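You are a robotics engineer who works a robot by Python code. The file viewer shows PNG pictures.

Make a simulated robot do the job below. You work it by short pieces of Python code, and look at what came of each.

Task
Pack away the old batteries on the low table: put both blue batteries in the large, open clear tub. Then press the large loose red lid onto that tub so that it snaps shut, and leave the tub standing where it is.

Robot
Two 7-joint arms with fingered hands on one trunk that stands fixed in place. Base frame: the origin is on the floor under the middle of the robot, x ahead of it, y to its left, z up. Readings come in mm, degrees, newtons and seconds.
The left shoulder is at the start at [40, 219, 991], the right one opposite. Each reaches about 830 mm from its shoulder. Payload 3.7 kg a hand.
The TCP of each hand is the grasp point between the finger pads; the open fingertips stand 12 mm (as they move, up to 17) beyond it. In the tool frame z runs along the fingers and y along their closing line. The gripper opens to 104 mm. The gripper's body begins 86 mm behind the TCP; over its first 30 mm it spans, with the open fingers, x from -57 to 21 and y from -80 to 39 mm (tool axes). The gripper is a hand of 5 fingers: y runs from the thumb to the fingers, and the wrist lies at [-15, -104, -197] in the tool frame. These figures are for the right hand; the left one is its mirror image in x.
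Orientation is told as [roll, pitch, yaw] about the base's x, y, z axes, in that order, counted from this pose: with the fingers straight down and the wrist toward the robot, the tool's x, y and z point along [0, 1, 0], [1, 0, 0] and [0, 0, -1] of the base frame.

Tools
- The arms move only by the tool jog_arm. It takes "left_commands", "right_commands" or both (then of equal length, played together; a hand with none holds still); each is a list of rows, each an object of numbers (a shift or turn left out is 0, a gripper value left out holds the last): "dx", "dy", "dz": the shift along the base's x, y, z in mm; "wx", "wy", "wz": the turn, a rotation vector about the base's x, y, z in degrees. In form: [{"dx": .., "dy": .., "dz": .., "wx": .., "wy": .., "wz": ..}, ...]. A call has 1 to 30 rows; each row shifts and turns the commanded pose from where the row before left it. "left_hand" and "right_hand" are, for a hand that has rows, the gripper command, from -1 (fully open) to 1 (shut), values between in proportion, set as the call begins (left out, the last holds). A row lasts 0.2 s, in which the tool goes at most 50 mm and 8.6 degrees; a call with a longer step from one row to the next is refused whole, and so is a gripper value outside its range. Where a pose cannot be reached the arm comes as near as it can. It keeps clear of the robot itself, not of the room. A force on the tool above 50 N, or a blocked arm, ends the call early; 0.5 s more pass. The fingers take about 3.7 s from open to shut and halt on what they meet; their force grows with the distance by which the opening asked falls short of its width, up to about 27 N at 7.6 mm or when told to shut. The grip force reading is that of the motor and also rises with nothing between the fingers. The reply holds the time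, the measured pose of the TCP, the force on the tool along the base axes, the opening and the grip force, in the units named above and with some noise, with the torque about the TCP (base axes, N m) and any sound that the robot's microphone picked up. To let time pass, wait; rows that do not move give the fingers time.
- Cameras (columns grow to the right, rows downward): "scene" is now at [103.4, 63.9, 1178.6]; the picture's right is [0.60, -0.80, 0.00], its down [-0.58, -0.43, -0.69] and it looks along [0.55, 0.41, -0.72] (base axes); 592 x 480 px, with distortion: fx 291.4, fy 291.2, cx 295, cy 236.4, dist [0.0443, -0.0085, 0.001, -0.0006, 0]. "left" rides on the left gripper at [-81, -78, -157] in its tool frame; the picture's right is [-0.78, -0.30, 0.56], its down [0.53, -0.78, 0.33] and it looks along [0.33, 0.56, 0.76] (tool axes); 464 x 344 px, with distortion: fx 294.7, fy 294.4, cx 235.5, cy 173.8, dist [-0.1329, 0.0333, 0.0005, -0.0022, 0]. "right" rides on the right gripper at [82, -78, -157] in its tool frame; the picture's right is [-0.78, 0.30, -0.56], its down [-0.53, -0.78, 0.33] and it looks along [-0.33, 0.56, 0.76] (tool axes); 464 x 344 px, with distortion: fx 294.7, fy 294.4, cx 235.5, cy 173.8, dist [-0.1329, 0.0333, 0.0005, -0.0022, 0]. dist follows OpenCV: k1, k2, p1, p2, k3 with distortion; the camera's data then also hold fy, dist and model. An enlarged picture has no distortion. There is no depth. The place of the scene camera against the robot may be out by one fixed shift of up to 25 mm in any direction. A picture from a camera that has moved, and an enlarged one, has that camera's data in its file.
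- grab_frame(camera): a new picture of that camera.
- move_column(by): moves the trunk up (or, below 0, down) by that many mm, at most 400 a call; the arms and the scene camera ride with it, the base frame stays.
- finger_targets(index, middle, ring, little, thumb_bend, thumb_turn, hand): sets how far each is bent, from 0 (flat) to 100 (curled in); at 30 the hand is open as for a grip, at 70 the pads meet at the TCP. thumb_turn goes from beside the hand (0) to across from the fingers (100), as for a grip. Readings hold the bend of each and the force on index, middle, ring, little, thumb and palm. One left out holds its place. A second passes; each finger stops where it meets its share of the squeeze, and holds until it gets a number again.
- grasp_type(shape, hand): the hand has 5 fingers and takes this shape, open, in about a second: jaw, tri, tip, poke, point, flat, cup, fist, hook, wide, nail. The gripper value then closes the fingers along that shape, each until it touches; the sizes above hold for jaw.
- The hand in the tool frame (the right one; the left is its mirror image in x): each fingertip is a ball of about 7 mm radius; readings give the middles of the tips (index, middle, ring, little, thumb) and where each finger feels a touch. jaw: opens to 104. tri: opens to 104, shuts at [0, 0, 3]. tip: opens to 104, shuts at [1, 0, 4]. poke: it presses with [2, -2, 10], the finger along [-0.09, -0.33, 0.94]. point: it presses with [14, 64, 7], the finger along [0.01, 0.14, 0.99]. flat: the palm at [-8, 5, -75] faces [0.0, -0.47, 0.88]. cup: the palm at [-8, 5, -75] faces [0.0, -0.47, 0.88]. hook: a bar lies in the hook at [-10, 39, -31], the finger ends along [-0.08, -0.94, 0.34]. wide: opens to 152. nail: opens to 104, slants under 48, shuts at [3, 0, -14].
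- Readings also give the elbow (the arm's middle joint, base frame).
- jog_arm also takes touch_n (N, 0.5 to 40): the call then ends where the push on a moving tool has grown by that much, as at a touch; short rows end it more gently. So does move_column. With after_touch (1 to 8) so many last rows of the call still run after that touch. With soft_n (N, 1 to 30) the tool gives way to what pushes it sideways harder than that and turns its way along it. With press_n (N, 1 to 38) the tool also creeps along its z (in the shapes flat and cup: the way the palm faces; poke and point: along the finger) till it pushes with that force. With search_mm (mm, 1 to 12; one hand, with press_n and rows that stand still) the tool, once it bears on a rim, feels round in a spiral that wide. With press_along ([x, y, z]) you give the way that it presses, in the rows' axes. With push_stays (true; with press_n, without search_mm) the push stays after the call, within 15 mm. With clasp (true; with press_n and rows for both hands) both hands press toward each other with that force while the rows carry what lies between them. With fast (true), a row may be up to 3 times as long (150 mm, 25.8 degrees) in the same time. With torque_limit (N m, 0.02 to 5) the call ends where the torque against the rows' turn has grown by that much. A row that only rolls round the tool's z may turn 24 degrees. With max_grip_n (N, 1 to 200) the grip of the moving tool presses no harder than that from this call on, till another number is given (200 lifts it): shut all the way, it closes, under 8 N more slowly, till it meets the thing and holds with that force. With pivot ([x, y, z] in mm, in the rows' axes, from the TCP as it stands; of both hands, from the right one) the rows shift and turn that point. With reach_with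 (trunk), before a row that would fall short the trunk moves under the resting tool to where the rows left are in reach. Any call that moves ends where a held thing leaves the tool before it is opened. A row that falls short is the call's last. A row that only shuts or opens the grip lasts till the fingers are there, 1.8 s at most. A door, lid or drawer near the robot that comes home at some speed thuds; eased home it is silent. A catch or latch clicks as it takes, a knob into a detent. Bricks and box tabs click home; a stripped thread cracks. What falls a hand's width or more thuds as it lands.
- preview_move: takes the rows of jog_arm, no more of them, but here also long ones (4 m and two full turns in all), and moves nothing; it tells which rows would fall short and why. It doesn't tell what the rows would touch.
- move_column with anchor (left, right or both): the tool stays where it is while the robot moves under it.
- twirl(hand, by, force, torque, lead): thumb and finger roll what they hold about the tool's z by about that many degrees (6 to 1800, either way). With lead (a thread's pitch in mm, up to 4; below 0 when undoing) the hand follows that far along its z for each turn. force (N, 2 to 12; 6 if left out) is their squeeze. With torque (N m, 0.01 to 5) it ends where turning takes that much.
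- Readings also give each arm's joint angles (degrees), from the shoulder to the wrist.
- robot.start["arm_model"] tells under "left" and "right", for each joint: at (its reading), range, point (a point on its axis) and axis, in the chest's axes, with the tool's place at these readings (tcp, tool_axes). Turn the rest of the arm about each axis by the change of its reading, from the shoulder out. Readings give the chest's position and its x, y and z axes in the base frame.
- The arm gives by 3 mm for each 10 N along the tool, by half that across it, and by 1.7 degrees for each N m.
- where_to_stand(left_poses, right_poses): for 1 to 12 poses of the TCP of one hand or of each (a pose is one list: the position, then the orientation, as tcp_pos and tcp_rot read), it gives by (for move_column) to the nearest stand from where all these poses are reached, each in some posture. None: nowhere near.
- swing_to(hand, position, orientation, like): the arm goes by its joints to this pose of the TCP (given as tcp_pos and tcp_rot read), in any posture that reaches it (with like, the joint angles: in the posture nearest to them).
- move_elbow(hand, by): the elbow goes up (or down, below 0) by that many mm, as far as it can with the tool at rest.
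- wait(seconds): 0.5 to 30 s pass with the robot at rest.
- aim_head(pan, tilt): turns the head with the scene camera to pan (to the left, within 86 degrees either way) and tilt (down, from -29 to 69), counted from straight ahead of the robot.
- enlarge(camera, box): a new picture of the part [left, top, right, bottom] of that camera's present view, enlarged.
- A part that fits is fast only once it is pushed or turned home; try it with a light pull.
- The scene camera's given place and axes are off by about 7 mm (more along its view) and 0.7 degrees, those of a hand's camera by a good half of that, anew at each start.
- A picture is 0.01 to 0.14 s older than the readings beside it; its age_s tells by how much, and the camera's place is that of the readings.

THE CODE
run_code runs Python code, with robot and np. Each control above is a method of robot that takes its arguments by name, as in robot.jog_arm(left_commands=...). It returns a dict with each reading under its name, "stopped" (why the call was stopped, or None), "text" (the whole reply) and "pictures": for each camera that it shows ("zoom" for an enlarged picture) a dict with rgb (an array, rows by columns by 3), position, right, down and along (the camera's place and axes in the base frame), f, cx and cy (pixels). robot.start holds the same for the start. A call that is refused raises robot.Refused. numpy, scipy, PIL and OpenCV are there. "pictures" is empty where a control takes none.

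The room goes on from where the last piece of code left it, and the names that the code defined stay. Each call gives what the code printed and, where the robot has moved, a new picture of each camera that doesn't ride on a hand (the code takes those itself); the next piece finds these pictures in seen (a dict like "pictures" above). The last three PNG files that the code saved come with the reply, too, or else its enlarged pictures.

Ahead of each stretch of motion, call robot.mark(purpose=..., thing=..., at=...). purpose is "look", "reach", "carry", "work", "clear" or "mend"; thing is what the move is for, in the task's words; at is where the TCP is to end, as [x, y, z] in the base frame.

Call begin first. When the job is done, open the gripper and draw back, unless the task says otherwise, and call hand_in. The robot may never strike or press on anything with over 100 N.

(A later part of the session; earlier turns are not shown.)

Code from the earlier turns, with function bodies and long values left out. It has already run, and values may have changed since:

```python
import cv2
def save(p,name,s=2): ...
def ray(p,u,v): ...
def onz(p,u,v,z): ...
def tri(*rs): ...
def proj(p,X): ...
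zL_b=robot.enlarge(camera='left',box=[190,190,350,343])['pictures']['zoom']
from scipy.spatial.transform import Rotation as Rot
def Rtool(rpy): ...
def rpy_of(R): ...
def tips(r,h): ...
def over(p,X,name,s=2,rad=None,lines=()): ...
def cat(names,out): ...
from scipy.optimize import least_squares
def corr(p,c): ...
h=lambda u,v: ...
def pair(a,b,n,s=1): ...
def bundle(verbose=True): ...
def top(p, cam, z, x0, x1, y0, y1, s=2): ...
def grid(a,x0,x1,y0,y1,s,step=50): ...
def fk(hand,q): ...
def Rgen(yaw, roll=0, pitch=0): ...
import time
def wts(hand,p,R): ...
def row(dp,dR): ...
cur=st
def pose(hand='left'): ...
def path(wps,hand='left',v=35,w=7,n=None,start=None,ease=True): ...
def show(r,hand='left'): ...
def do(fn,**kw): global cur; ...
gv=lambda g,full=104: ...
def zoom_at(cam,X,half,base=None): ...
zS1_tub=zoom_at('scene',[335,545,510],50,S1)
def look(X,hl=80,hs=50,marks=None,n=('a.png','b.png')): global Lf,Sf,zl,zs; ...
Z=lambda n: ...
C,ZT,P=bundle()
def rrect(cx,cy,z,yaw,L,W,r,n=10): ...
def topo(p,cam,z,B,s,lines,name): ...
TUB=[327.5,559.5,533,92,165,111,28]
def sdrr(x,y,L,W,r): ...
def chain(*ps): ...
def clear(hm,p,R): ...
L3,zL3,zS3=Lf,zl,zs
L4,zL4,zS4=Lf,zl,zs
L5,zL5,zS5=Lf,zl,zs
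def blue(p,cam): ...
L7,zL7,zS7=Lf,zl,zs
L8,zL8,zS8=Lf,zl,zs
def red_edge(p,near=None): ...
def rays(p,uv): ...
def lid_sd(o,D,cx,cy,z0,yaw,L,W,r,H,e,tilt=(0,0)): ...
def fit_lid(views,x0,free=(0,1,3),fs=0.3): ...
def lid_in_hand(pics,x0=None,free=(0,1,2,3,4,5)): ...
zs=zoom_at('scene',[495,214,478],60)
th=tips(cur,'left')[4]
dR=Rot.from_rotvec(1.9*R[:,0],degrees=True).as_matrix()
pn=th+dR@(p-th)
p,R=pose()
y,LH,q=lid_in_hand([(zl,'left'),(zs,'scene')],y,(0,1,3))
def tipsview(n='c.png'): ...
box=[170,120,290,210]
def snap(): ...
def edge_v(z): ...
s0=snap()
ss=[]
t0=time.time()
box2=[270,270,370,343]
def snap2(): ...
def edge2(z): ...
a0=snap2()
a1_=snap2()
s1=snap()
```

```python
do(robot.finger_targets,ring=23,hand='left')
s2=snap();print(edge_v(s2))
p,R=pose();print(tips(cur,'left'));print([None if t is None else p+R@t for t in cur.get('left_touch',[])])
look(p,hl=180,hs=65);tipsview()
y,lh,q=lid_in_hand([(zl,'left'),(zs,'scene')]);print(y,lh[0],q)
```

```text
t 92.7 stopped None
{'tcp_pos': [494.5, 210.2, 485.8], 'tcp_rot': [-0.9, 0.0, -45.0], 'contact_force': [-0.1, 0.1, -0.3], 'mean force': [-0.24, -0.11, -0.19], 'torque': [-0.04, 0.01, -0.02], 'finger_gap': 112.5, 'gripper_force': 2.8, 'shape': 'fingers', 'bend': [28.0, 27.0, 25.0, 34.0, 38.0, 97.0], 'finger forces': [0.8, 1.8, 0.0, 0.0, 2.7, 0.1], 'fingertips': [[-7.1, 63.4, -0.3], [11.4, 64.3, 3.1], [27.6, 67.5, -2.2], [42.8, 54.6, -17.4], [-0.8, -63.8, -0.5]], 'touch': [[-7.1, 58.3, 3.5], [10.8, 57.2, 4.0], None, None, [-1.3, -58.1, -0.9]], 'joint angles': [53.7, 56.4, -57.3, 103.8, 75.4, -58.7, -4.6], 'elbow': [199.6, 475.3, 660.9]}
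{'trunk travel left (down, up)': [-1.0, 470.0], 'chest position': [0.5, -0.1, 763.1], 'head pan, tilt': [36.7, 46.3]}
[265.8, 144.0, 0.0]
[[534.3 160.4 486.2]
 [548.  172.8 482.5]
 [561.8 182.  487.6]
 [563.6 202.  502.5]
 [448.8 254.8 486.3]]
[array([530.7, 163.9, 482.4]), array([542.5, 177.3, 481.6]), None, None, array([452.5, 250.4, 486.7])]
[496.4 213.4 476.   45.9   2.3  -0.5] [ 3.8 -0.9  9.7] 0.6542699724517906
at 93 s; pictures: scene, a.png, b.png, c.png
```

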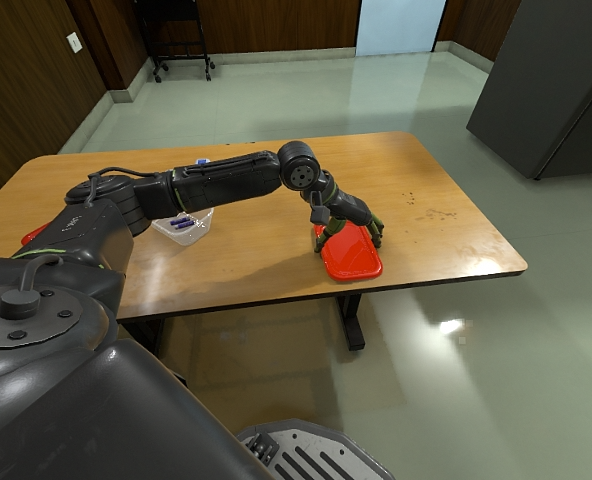

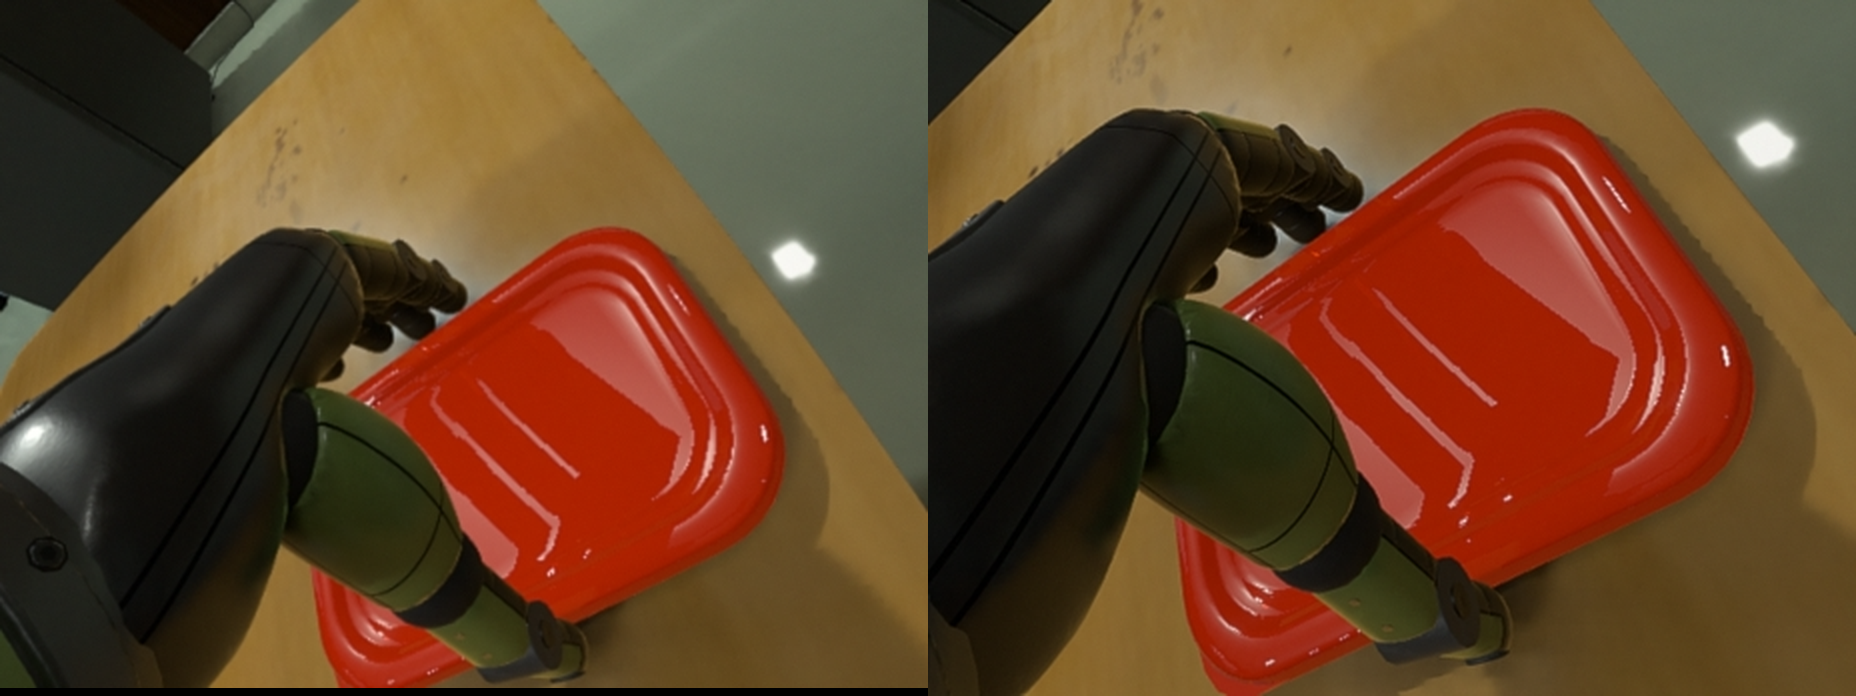

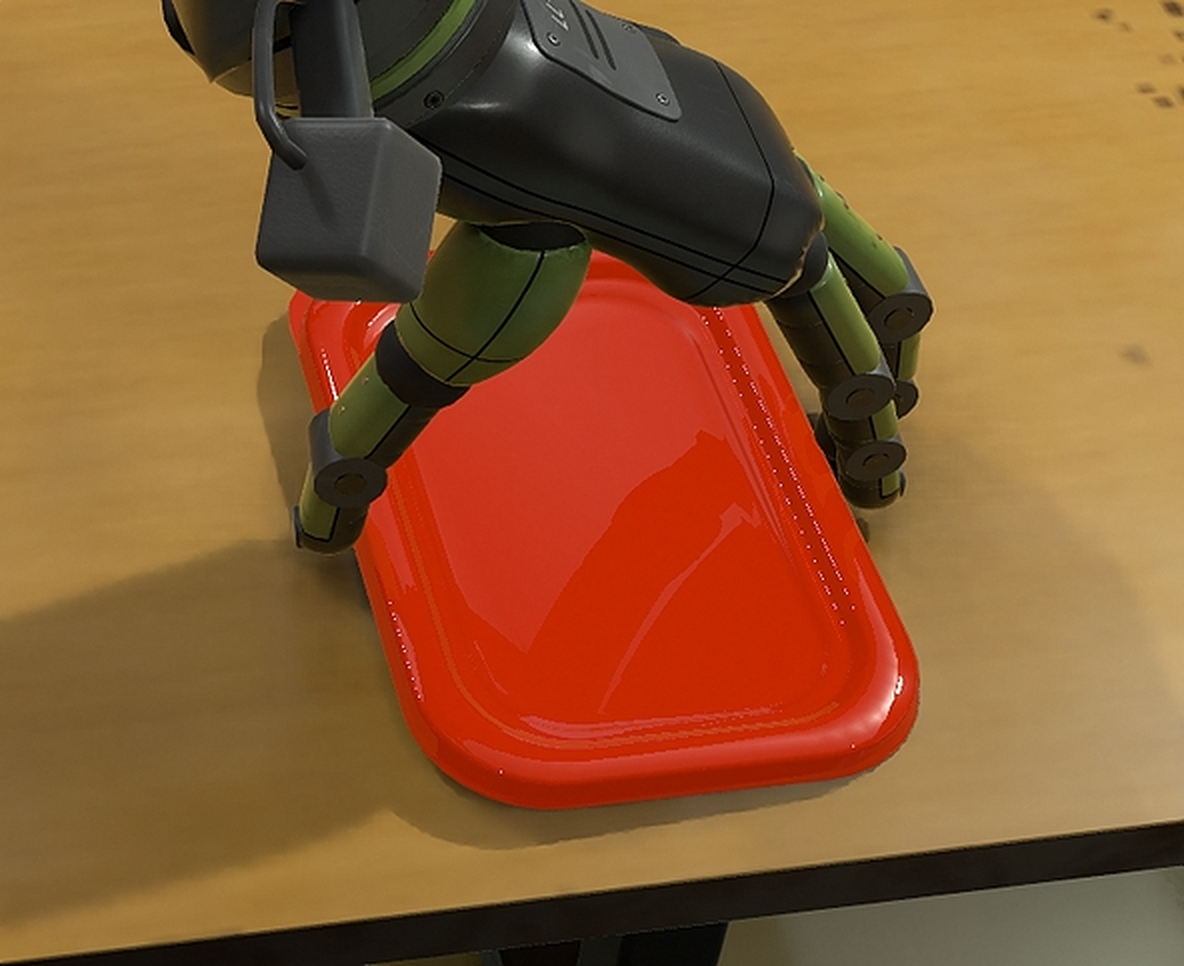

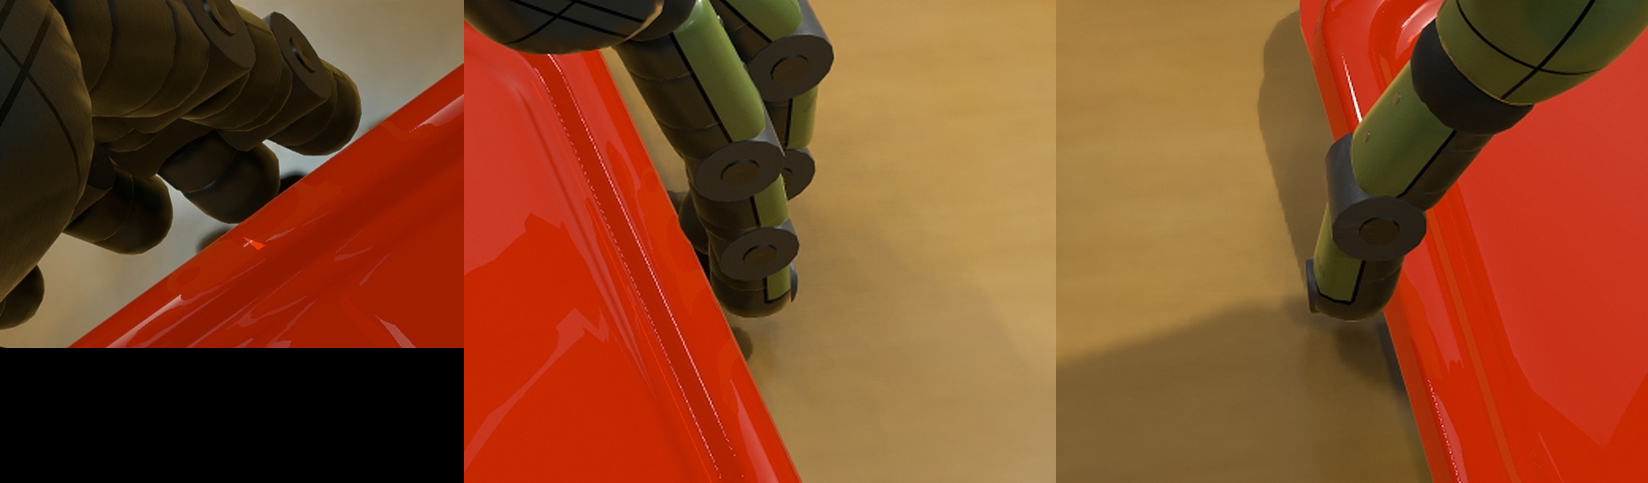

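```python
do(robot.jog_arm,left_commands=Z(6),press_n=4,press_along=[0,0,-1])
print(edge_v(snap()),tips(cur,'left'))
lr=[{'dz':1.5},{'dz':2.},{'dz':3.},{'dz':3.},{'dz':3.,'dy':2.},{'dz':2.,'dy':5.},{'dz':1.,'dy':8.,'dx':-1.,'wz':1.},{'dz':1.,'dy':11.,'dx':-2.,'wz':1.5},{'dz':1.,'dy':11.,'dx':-2.,'wz':1.5},{'dz':1.,'dy':8.,'dx':-2.,'wz':1.},{'dy':4.,'dx':-1.,'wz':.5}]
do(robot.jog_arm,left_commands=lr)
print(edge_v(snap()))
p,R=pose();print(tips(cur,'left'))
look(p,hl=180,hs=65);tipsview()
y,lh,q=lid_in_hand([(zl,'left'),(zs,'scene')]);print(y,lh[0],q)
```

```text
t 94.1 stopped None
{'tcp_pos': [494.4, 210.8, 484.0], 'tcp_rot': [-0.7, -0.7, -44.9], 'contact_force': [-0.9, 0.2, 4.0], 'mean force': [-0.4, 0.34, 2.59], 'torque': [-0.16, -0.17, 0.0], 'finger_gap': 112.8, 'gripper_force': 4.6, 'shape': 'fingers', 'bend': [28.0, 28.0, 24.0, 34.0, 38.0, 97.0], 'finger forces': [1.3, 4.2, 0.0, 0.0, 3.2, 0.1], 'fingertips': [[-7.1, 64.0, -0.4], [11.7, 64.3, 2.7], [28.0, 69.6, -3.4], [42.8, 54.6, -17.4], [-0.8, -63.8, -0.5]], 'touch': [[-7.5, 58.1, 3.4], [11.8, 62.8, 6.5], None, None, [-1.4, -57.9, -1.2]], 'joint angles': [53.2, 56.4, -57.2, 103.8, 75.2, -57.9, -4.8], 'elbow': [199.4, 474.7, 659.5], "joints allow a turn about the tool's z of": [160.0, -160.0]}
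{'trunk travel left (down, up)': [-1.0, 470.0], 'chest position': [0.1, -0.1, 763.1], 'head pan, tilt': [36.7, 46.3]}
[262.1, 136.9, 0.0] [[534.7 160.6 485.3]
 [548.2 173.7 481.9]
 [563.5 181.6 487.9]
 [563.3 202.9 501.5]
 [448.6 255.3 483.7]]
t 96.6 stopped None
{'tcp_pos': [486.3, 258.9, 500.9], 'tcp_rot': [-0.8, -0.2, -39.6], 'contact_force': [0.1, 0.8, -0.1], 'torque': [0.02, 0.02, 0.02], 'finger_gap': 111.3, 'gripper_force': 2.0, 'shape': 'fingers', 'bend': [29.0, 27.0, 24.0, 34.0, 38.0, 97.0], 'finger forces': [0.2, 1.6, 0.0, 0.0, 1.9, 0.0], 'fingertips': [[-6.9, 61.4, 0.5], [11.1, 64.4, 3.3], [28.0, 69.6, -3.4], [42.8, 54.6, -17.4], [-0.8, -63.8, -0.5]], 'touch': [None, [11.0, 59.1, 3.6], None, None, [-0.8, -56.3, -0.9]], 'joint angles': [52.0, 63.9, -54.4, 105.8, 78.2, -57.6, -3.9], 'elbow': [168.1, 494.8, 679.5], "joints allow a turn about the tool's z of": [170.0, -160.0]}
{'trunk travel left (down, up)': [-1.0, 470.0], 'chest position': [0.3, 0.1, 763.1], 'head pan, tilt': [36.7, 46.3]}
[253.9, 150.1, 22.6]
[[529.2 214.4 500.7]
 [543.  226.4 497.7]
 [557.8 236.2 504.2]
 [555.8 257.3 517.9]
 [436.6 299.  501.2]]
[489.5 263.3 487.7  51.2   2.8  -6.8] [ 5.6 -0.4 13.1] 0.6775956284153005
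at 97 s; pictures: scene, a.png, b.png, c.png
```

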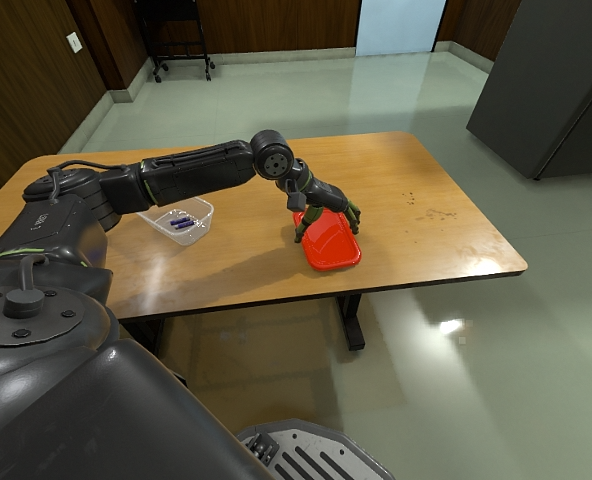

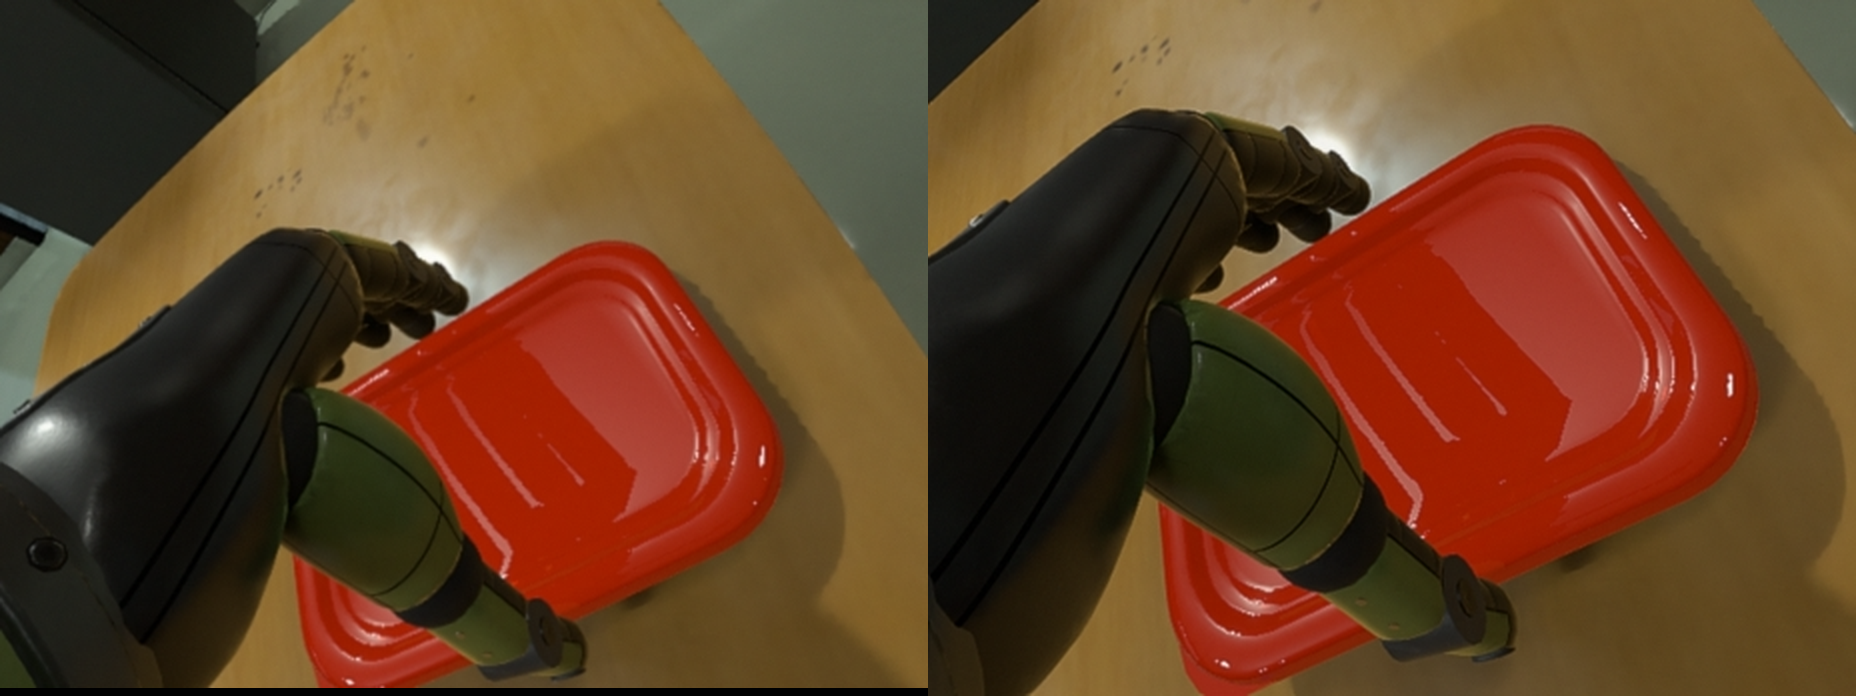

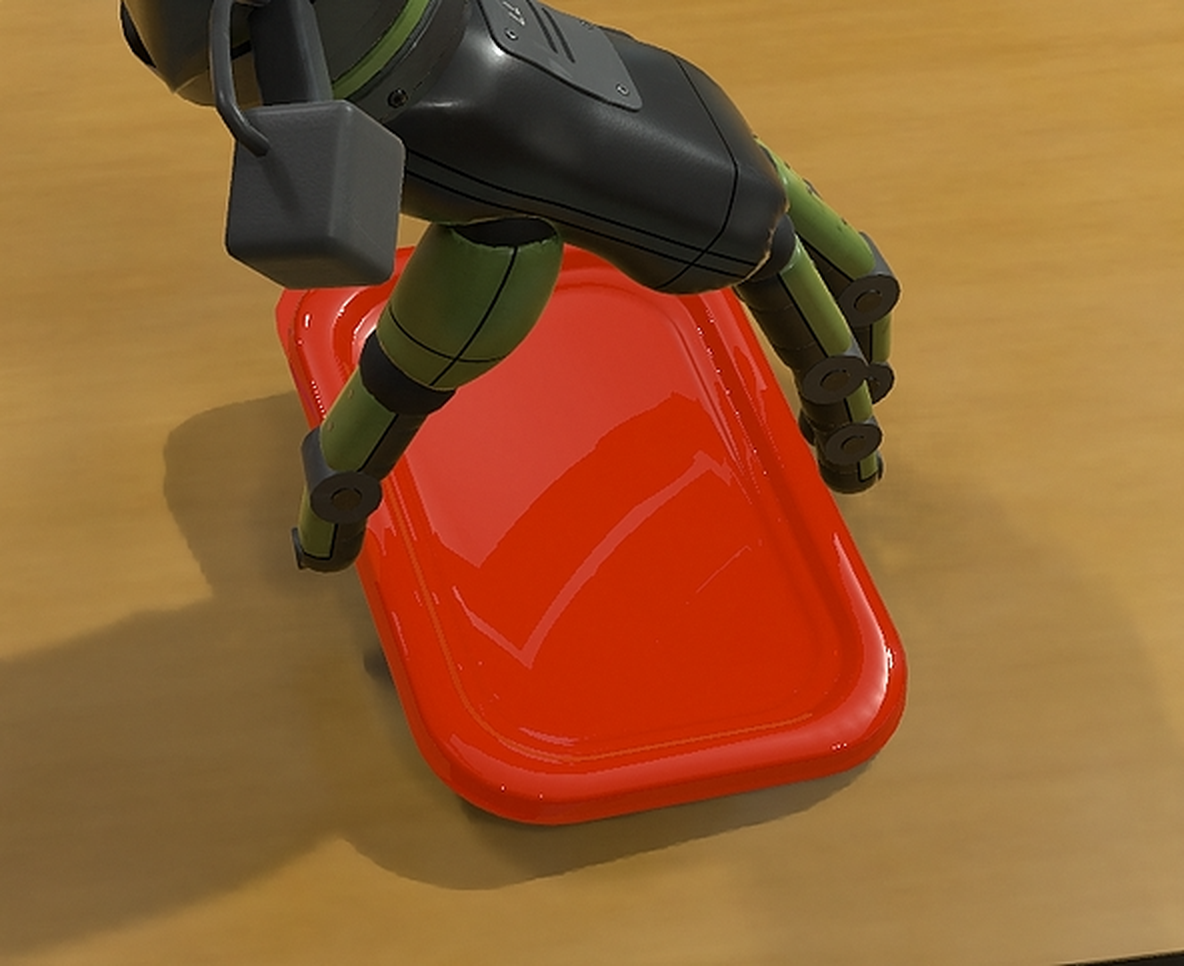

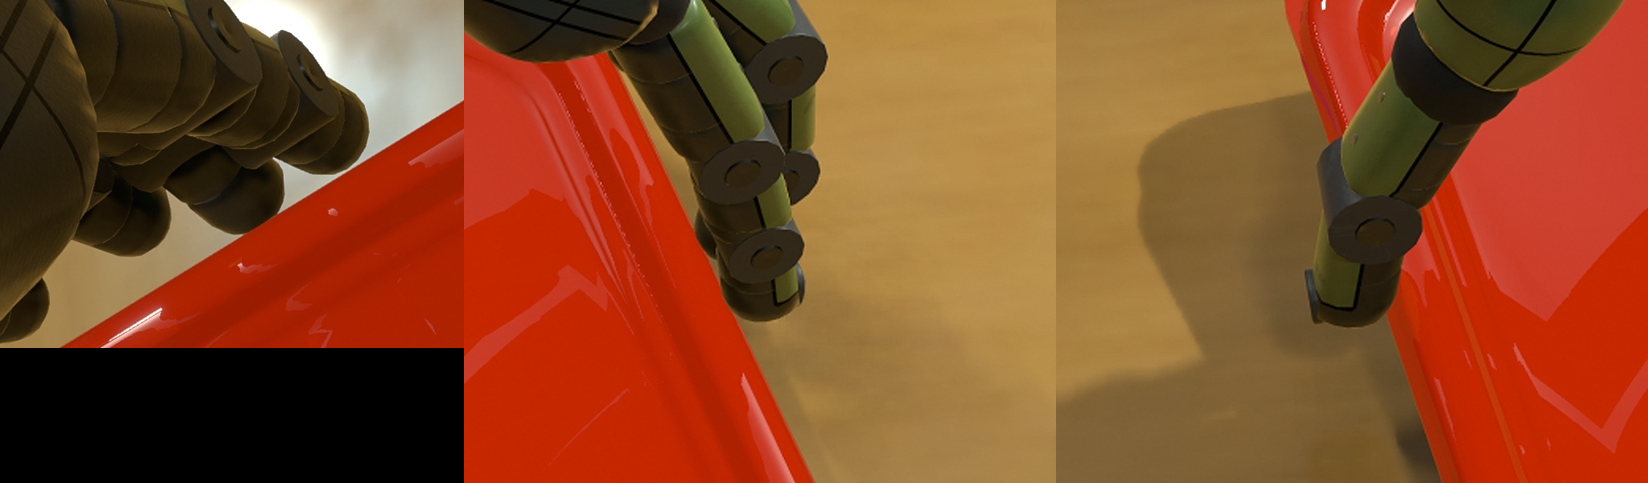

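```python
LH=lh
from scipy.ndimage import map_coordinates
def dense(q,step=3):
    return np.vstack([np.linspace(a,b,max(1,int(np.linalg.norm(b-a)/step)),endpoint=False) for a,b in zip(q,q[1:])])
def rim_pts(p,cam,T=None,rng=4.5):
    T=T or TUB;c=corr(p,C[cam]);a=p['rgb'].astype(float);g=cv2.GaussianBlur(a[...,2],(0,0),0.7)
    q=dense(rrect(T[0],T[1],T[2]-1.5,*T[3:]));tn=np.roll(q,-1,0)-np.roll(q,1,0);n=np.stack([tn[:,1],-tn[:,0],0*tn[:,0]],1);n/=np.linalg.norm(n,axis=1)[:,None]
    out=[];ds=np.arange(-rng,rng,0.1);H,W=g.shape
    for x,nn in zip(q,n):
        uv=proj(c,x+ds[:,None]*nn)
        if uv.min()<2 or uv[:,0].max()>W-3 or uv[:,1].max()>H-3: continue
        pr=map_coordinates(g,uv[:,::-1].T,order=1);rr=map_coordinates(a[...,0],uv[:,::-1].T,order=1);gg=map_coordinates(a[...,1],uv[:,::-1].T,order=1)
        if rr.min()<75 or ((rr-gg)/(rr+gg)).max()>0.3: continue
        d=-np.gradient(pr);i=np.argmax(d)
        if 5<i<len(ds)-6 and pr[max(0,i-12):i].max()-pr[i:i+12].min()>22: out.append(uv[i])
    return np.array(out)
tv=[('S1',zS1_tub,'scene'),('S5',zS5,'scene'),('S8',zS8,'scene'),('L0',zL_b,'left'),('L3',zL3,'left'),('L4',L4,'left'),('L5',zL5,'left'),('L7',L7,'left'),('L8',zL8,'left')]
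TV=[rays(corr(p,C[c]),rim_pts(p,c)) for n,p,c in tv]
def tubres(x,V): return np.concatenate([lid_sd(o,D,x[0],x[1],x[2]-x[7],x[3],x[4],x[5],x[6],x[7],1.0) for o,D in V])
s=least_squares(lambda x:tubres(x,TV),[*TUB,3],loss='cauchy',f_scale=0.5);TF=s.x;print(TF,np.median(np.abs(s.fun)))
for (n,p,c),v in zip(tv,TV):
    s=least_squares(lambda x:tubres([x[0],x[1],TF[2],x[2],*TF[4:]],[v]),TF[[0,1,3]],loss='cauchy',f_scale=0.4);print(n,len(v[1]),s.x,round(np.median(np.abs(s.fun)),2))
```

```text
[326.5 558.4 534.6  91.8 163.1 110.8  27.5   4.2] 0.32766020587037303
S1 139 [327.2 559.2  91.7] 0.24
S5 123 [326.4 558.5  92. ] 0.17
S8 129 [326.4 558.4  92. ] 0.17
L0 65 [327.5 559.   91.8] 0.29
L3 52 [326.5 557.5  91.7] 0.08
L4 70 [326.5 558.   91.6] 0.1
L5 79 [326.7 558.8  91.7] 0.06
L7 67 [325.4 558.2  91.7] 0.09
L8 75 [326.1 558.2  91.7] 0.11
at 97 s; pictures: none, as the robot has not moved
```

```python
def tool_for(c,yaw,tilt=(0,0),lh=None):
    lh=lh or LH
    R=Rot.from_euler('xyz',[tilt[0],tilt[1],yaw],degrees=True).as_matrix()@lh[1].T
    return np.array(c,float)-R@lh[0],R
e0=edge_v(snap());print(e0)
pe,Re=tool_for([326.5,558.4,532],91.8);print(pe,rpy_of(Re))
robot.mark(purpose='carry',thing='large red lid onto the large clear tub',at=list(map(float,pe)))
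lr=path([tool_for([460,320,502],63)],v=12,w=2.5)
do(robot.jog_arm,left_commands=lr)
print(edge_v(snap()))
p,R=pose()
look(p,hl=180,hs=65);tipsview()
y,lh,q=lid_in_hand([(zl,'left'),(zs,'scene')]);print(y,lh[0],q)
```

```text
[253.9, 150.1, 22.6]
[326.2 554.6 545.7] [-7.6 -3.1  1. ]
t 98.5 stopped None
{'tcp_pos': [456.6, 317.2, 514.7], 'tcp_rot': [-7.8, -3.0, -27.4], 'contact_force': [-0.8, 0.3, 0.0], 'torque': [-0.03, -0.01, -0.03], 'finger_gap': 111.6, 'gripper_force': 1.1, 'shape': 'fingers', 'bend': [29.0, 27.0, 24.0, 34.0, 38.0, 97.0], 'finger forces': [0.1, 1.6, 0.0, 0.1, 1.8, 0.0], 'fingertips': [[-6.9, 61.4, 0.5], [11.1, 64.4, 3.3], [28.0, 69.6, -3.4], [42.8, 54.6, -17.4], [-0.8, -63.8, -0.5]], 'touch': [None, [11.8, 58.3, 3.5], None, None, [-1.1, -56.6, -1.2]], 'joint angles': [45.1, 77.8, -50.5, 108.5, 88.5, -48.3, -0.5], 'elbow': [107.9, 526.0, 711.2], "joints allow a turn about the tool's z of": [170.0, -160.0]}
{'trunk travel left (down, up)': [-1.0, 470.0], 'chest position': [0.1, 0.3, 763.1], 'head pan, tilt': [36.7, 46.3]}
[253.8, 150.1, 23.0]
[459.  321.  504.2  63.5   0.8   0.2] [ 5.9 -0.2  9.8] 0.7285714285714285
at 99 s; pictures: scene, a.png, b.png, c.png
```

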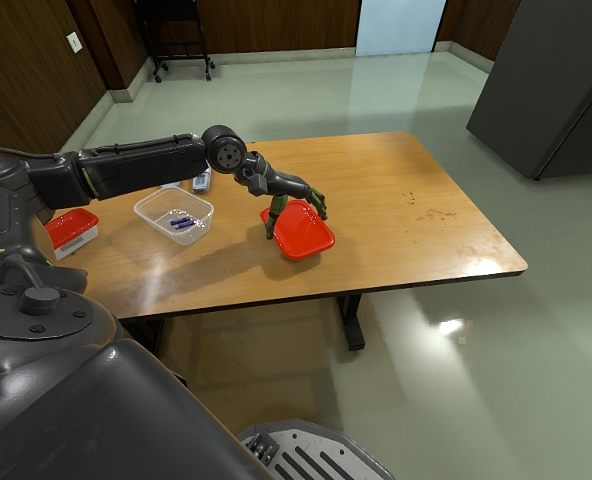

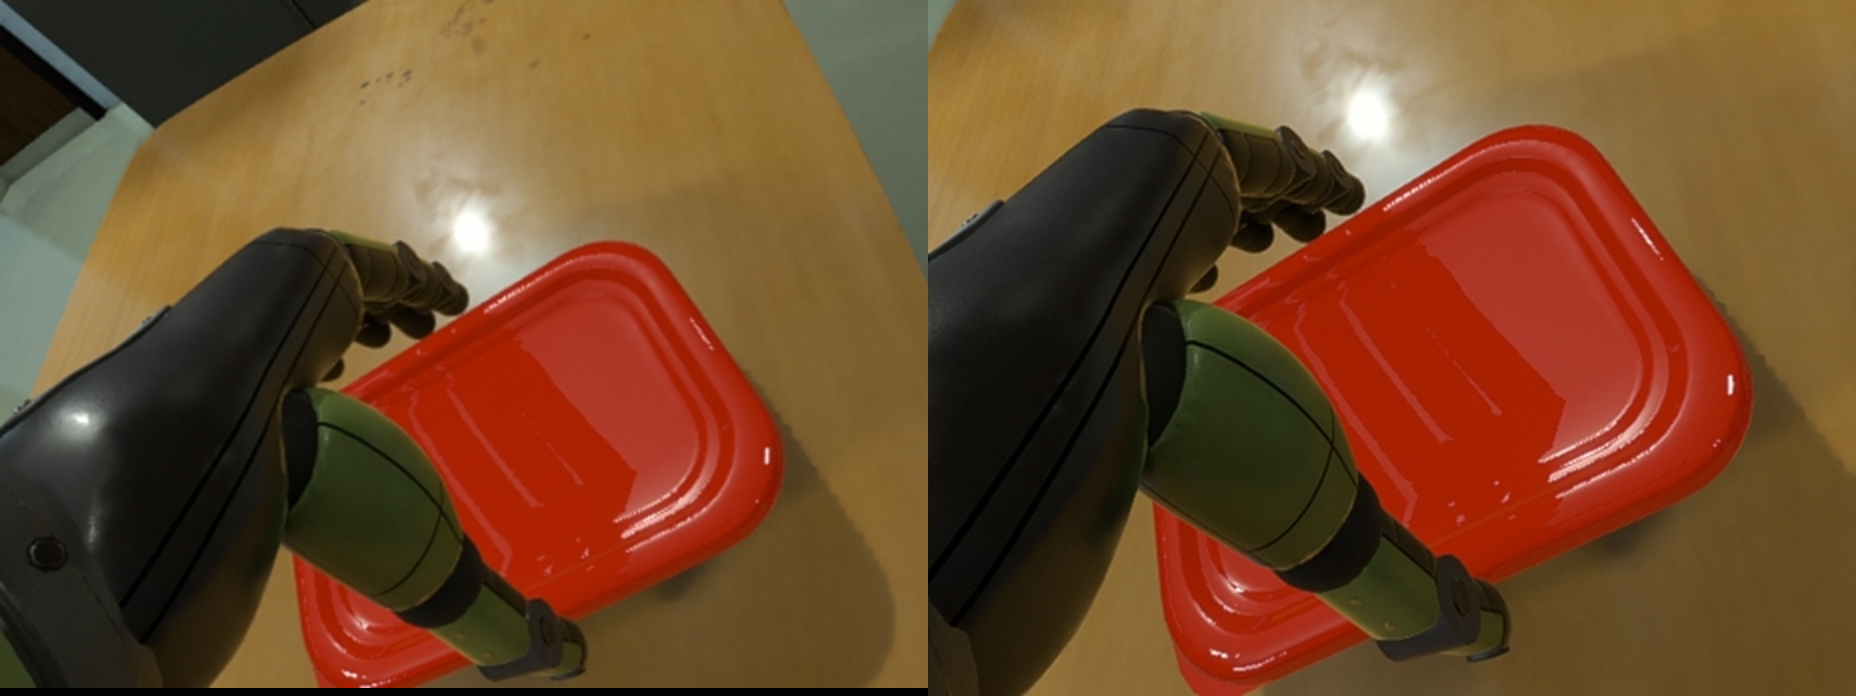

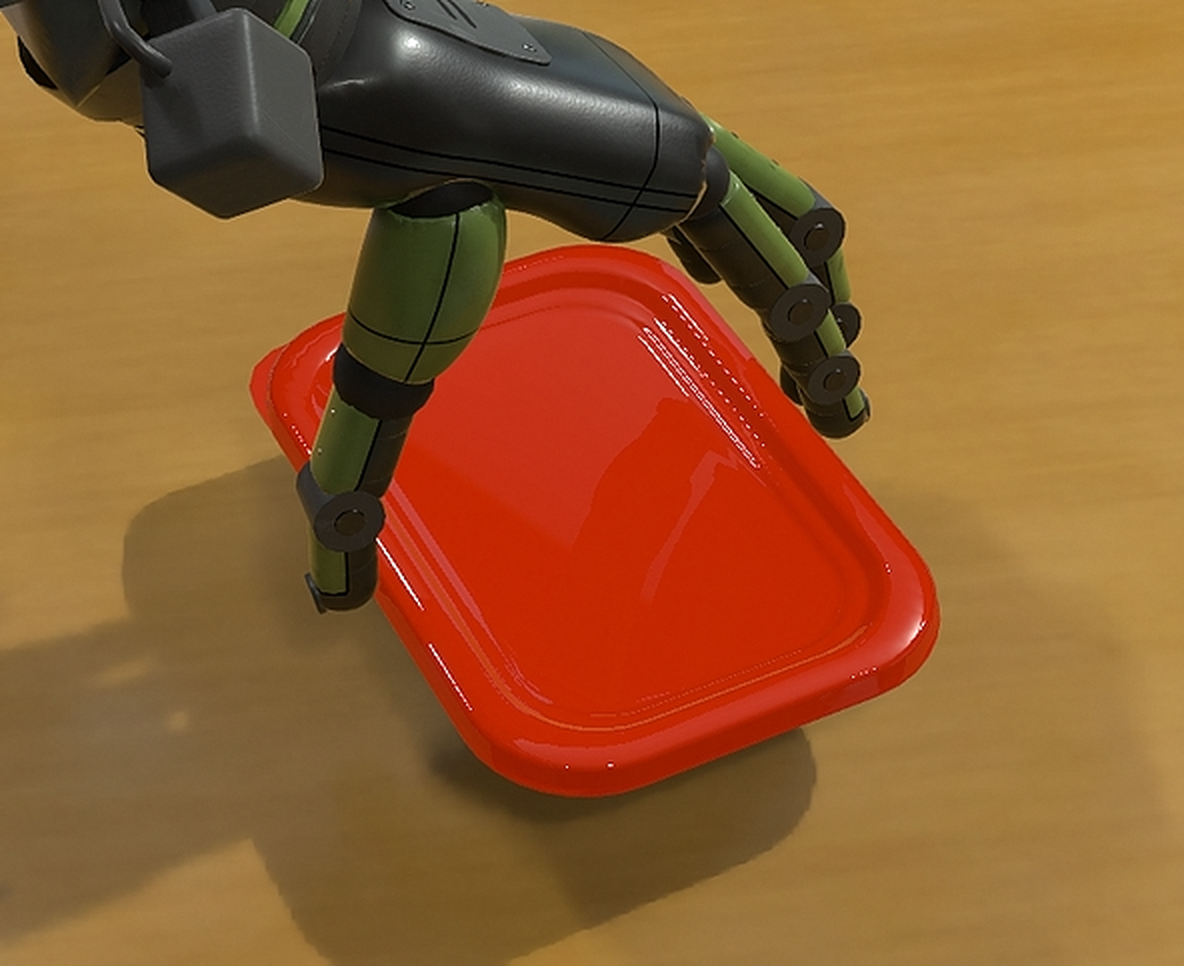

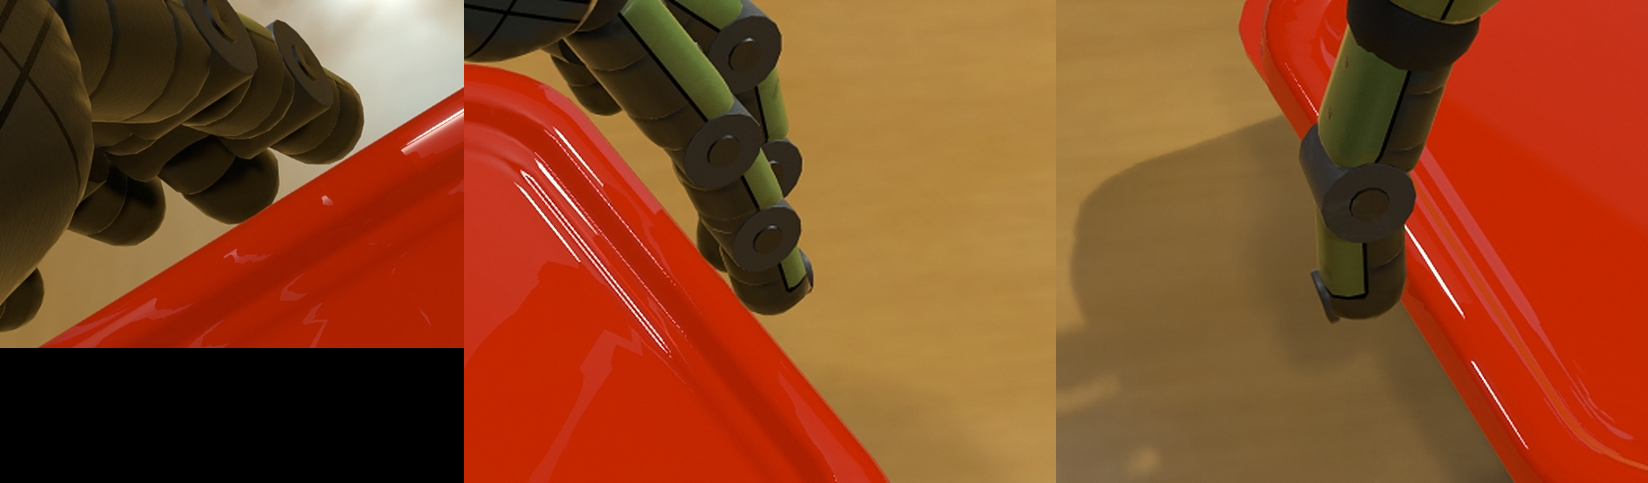

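```python
LH=lh
lr=path([tool_for([445,348,546],67),tool_for([400,430,564],78),tool_for([340,535,560],89.5),tool_for([326.5,558.4,545],91.8)],v=16,w=2.5)
pv=robot.preview_move(left_commands=lr)['text'];print(len(lr),pv);assert pv.startswith('every')
do(robot.jog_arm,left_commands=lr)
print(edge_v(snap()))
p,R=pose()
look(np.array([326,550,522.]),hl=190,hs=60)
y,lh,q=lid_in_hand([(zl,'left'),(zs,'scene')]);print(y,lh[0],q)
for pc in [(zl,'left'),(zs,'scene')]: print(lid_in_hand([pc],y,(0,1,3))[0],lid_in_hand([pc],y)[0])
print(p+R@LH[0],Rot.from_matrix(R@LH[1]).as_euler('xyz',degrees=True))
```

```text
21 every row is in reach
left fingertips at the last pose, as now bent (base frame): [[389.0, 548.0, 559.0], [391.0, 566.0, 555.0], [395.0, 583.0, 559.0], [380.0, 600.0, 571.0], [263.0, 553.0, 552.0]]
t 103.1 stopped None
{'tcp_pos': [325.7, 554.0, 555.7], 'tcp_rot': [-7.5, -3.6, 0.7], 'contact_force': [0.3, 0.8, -0.1], 'torque': [0.01, -0.05, -0.01], 'finger_gap': 111.6, 'gripper_force': 1.5, 'shape': 'fingers', 'bend': [29.0, 27.0, 24.0, 34.0, 38.0, 97.0], 'finger forces': [0.2, 1.6, 0.1, 0.0, 1.9, 0.1], 'fingertips': [[-6.9, 61.4, 0.5], [11.1, 64.4, 3.3], [28.0, 69.6, -3.4], [42.8, 54.6, -17.4], [-0.8, -63.8, -0.5]], 'touch': [None, [10.8, 59.4, 4.4], None, None, [-1.3, -57.2, -1.3]], 'joint angles': [54.4, 115.9, -74.8, 103.0, 126.7, -33.5, -26.6], 'elbow': [-54.3, 512.8, 840.1], "joints allow a turn about the tool's z of": [150.0, -20.0]}
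{'trunk travel left (down, up)': [-1.0, 470.0], 'chest position': [-0.8, 0.1, 763.6], 'head pan, tilt': [36.7, 46.3]}
[253.6, 149.9, 23.6]
[326.2 559.9 544.1  91.3   0.8  -0.4] [ 7.4 -0.1 10.8] 0.5392156862745098
[325.7 560.  544.1  91.6   0.8  -0.4] [326.9 559.4 540.5  92.   -2.   -0.9]
[327.3 559.7 544.1  91.5   0.8  -0.4] [325.6 557.1 546.1  91.4   0.3   0. ]
[326.1 558.6 545.2] [ 0.1 -0.1 91.6]
at 103 s; pictures: scene, a.png, b.png
```

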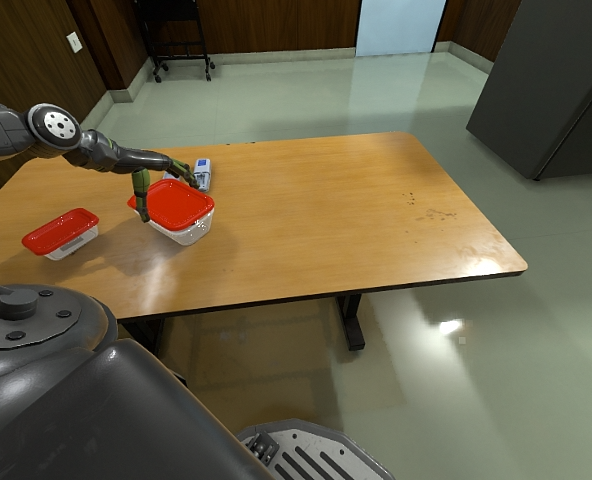

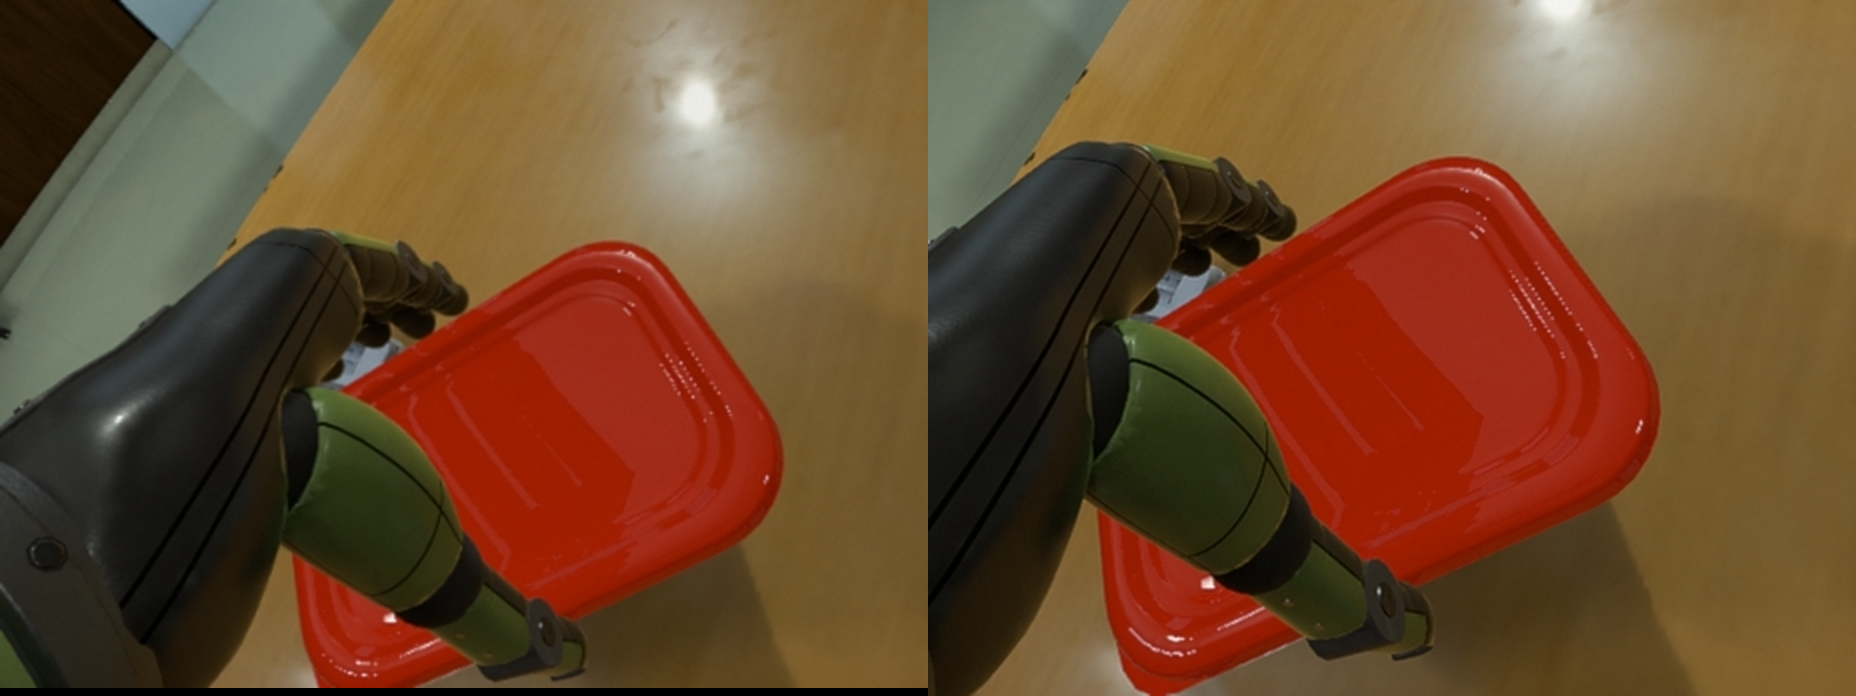

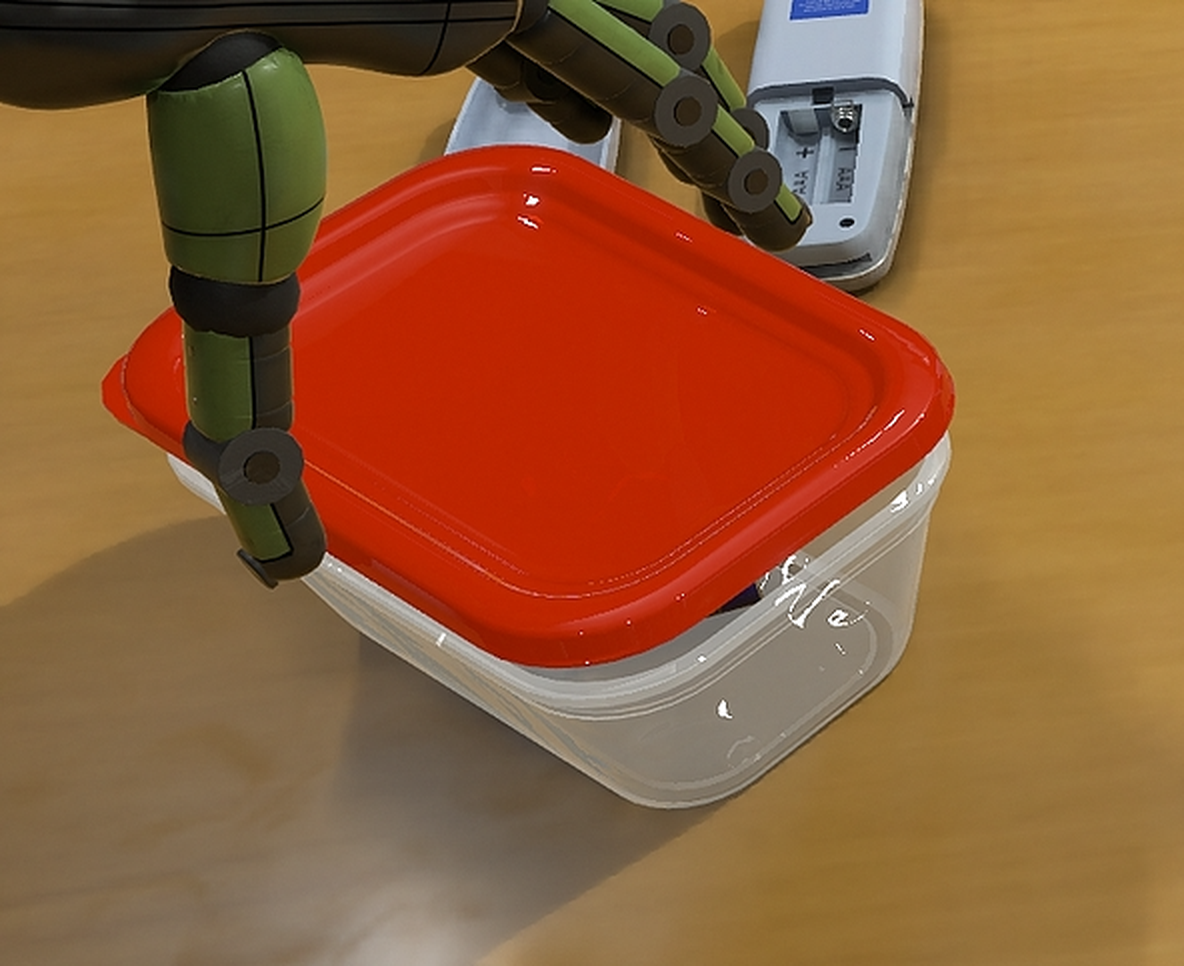

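```python
do(robot.jog_arm,left_commands=[{'dz':-2.5,'wz':0.15},{'dz':-3.,'wz':0.15},{'dz':-2.5}])
def chk(hand=True):
    global y
    look(np.array([326,550,520.]),hl=190,hs=60);p,R=pose()
    y,lh,q=lid_in_hand([(zl,'left'),(zs,'scene')],None if hand else y);print('both',y,lh[0],q)
    for pc in [(zl,'left'),(zs,'scene')]: print(pc[1],lid_in_hand([pc],y,(0,1,3))[0],lid_in_hand([pc],y)[0])
    if hand: print('kin',p+R@LH[0],Rot.from_matrix(R@LH[1]).as_euler('xyz',degrees=True),edge_v(snap()))
chk()
```

```text
t 103.9 stopped None
{'tcp_pos': [326.0, 554.0, 548.3], 'tcp_rot': [-7.5, -3.7, 1.2], 'contact_force': [0.1, 0.3, -0.9], 'torque': [-0.02, 0.0, 0.0], 'finger_gap': 111.6, 'gripper_force': 2.1, 'shape': 'fingers', 'bend': [29.0, 27.0, 24.0, 34.0, 38.0, 97.0], 'finger forces': [0.0, 1.6, 0.0, 0.0, 1.9, 0.0], 'fingertips': [[-6.9, 61.4, 0.5], [11.1, 64.4, 3.3], [28.0, 69.6, -3.4], [42.8, 54.6, -17.4], [-0.8, -63.8, -0.5]], 'touch': [None, [11.1, 58.9, 3.8], None, None, [-1.0, -56.8, -0.5]], 'joint angles': [54.1, 115.5, -75.8, 103.2, 126.4, -31.9, -26.3], 'elbow': [-55.1, 514.8, 839.9], "joints allow a turn about the tool's z of": [160.0, -10.0]}
{'trunk travel left (down, up)': [-1.0, 470.0], 'chest position': [-0.8, 0.2, 763.6], 'head pan, tilt': [36.7, 46.3]}
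both [326.9 558.6 537.4  91.9   0.2  -0.1] [ 6.   0.3 10.3] 0.6985915492957746
left [326.6 558.7 537.4  92.    0.2  -0.1] [327.6 558.2 534.6  92.4  -2.   -0.9]
scene [327.1 558.6 537.4  91.9   0.2  -0.1] [326.  556.5 539.1  92.    0.3   0.1]
kin [326.4 558.6 537.8] [ 0.  -0.1 92.1] [253.4, 149.9, 23.5]
at 104 s; pictures: scene, a.png, b.png
```

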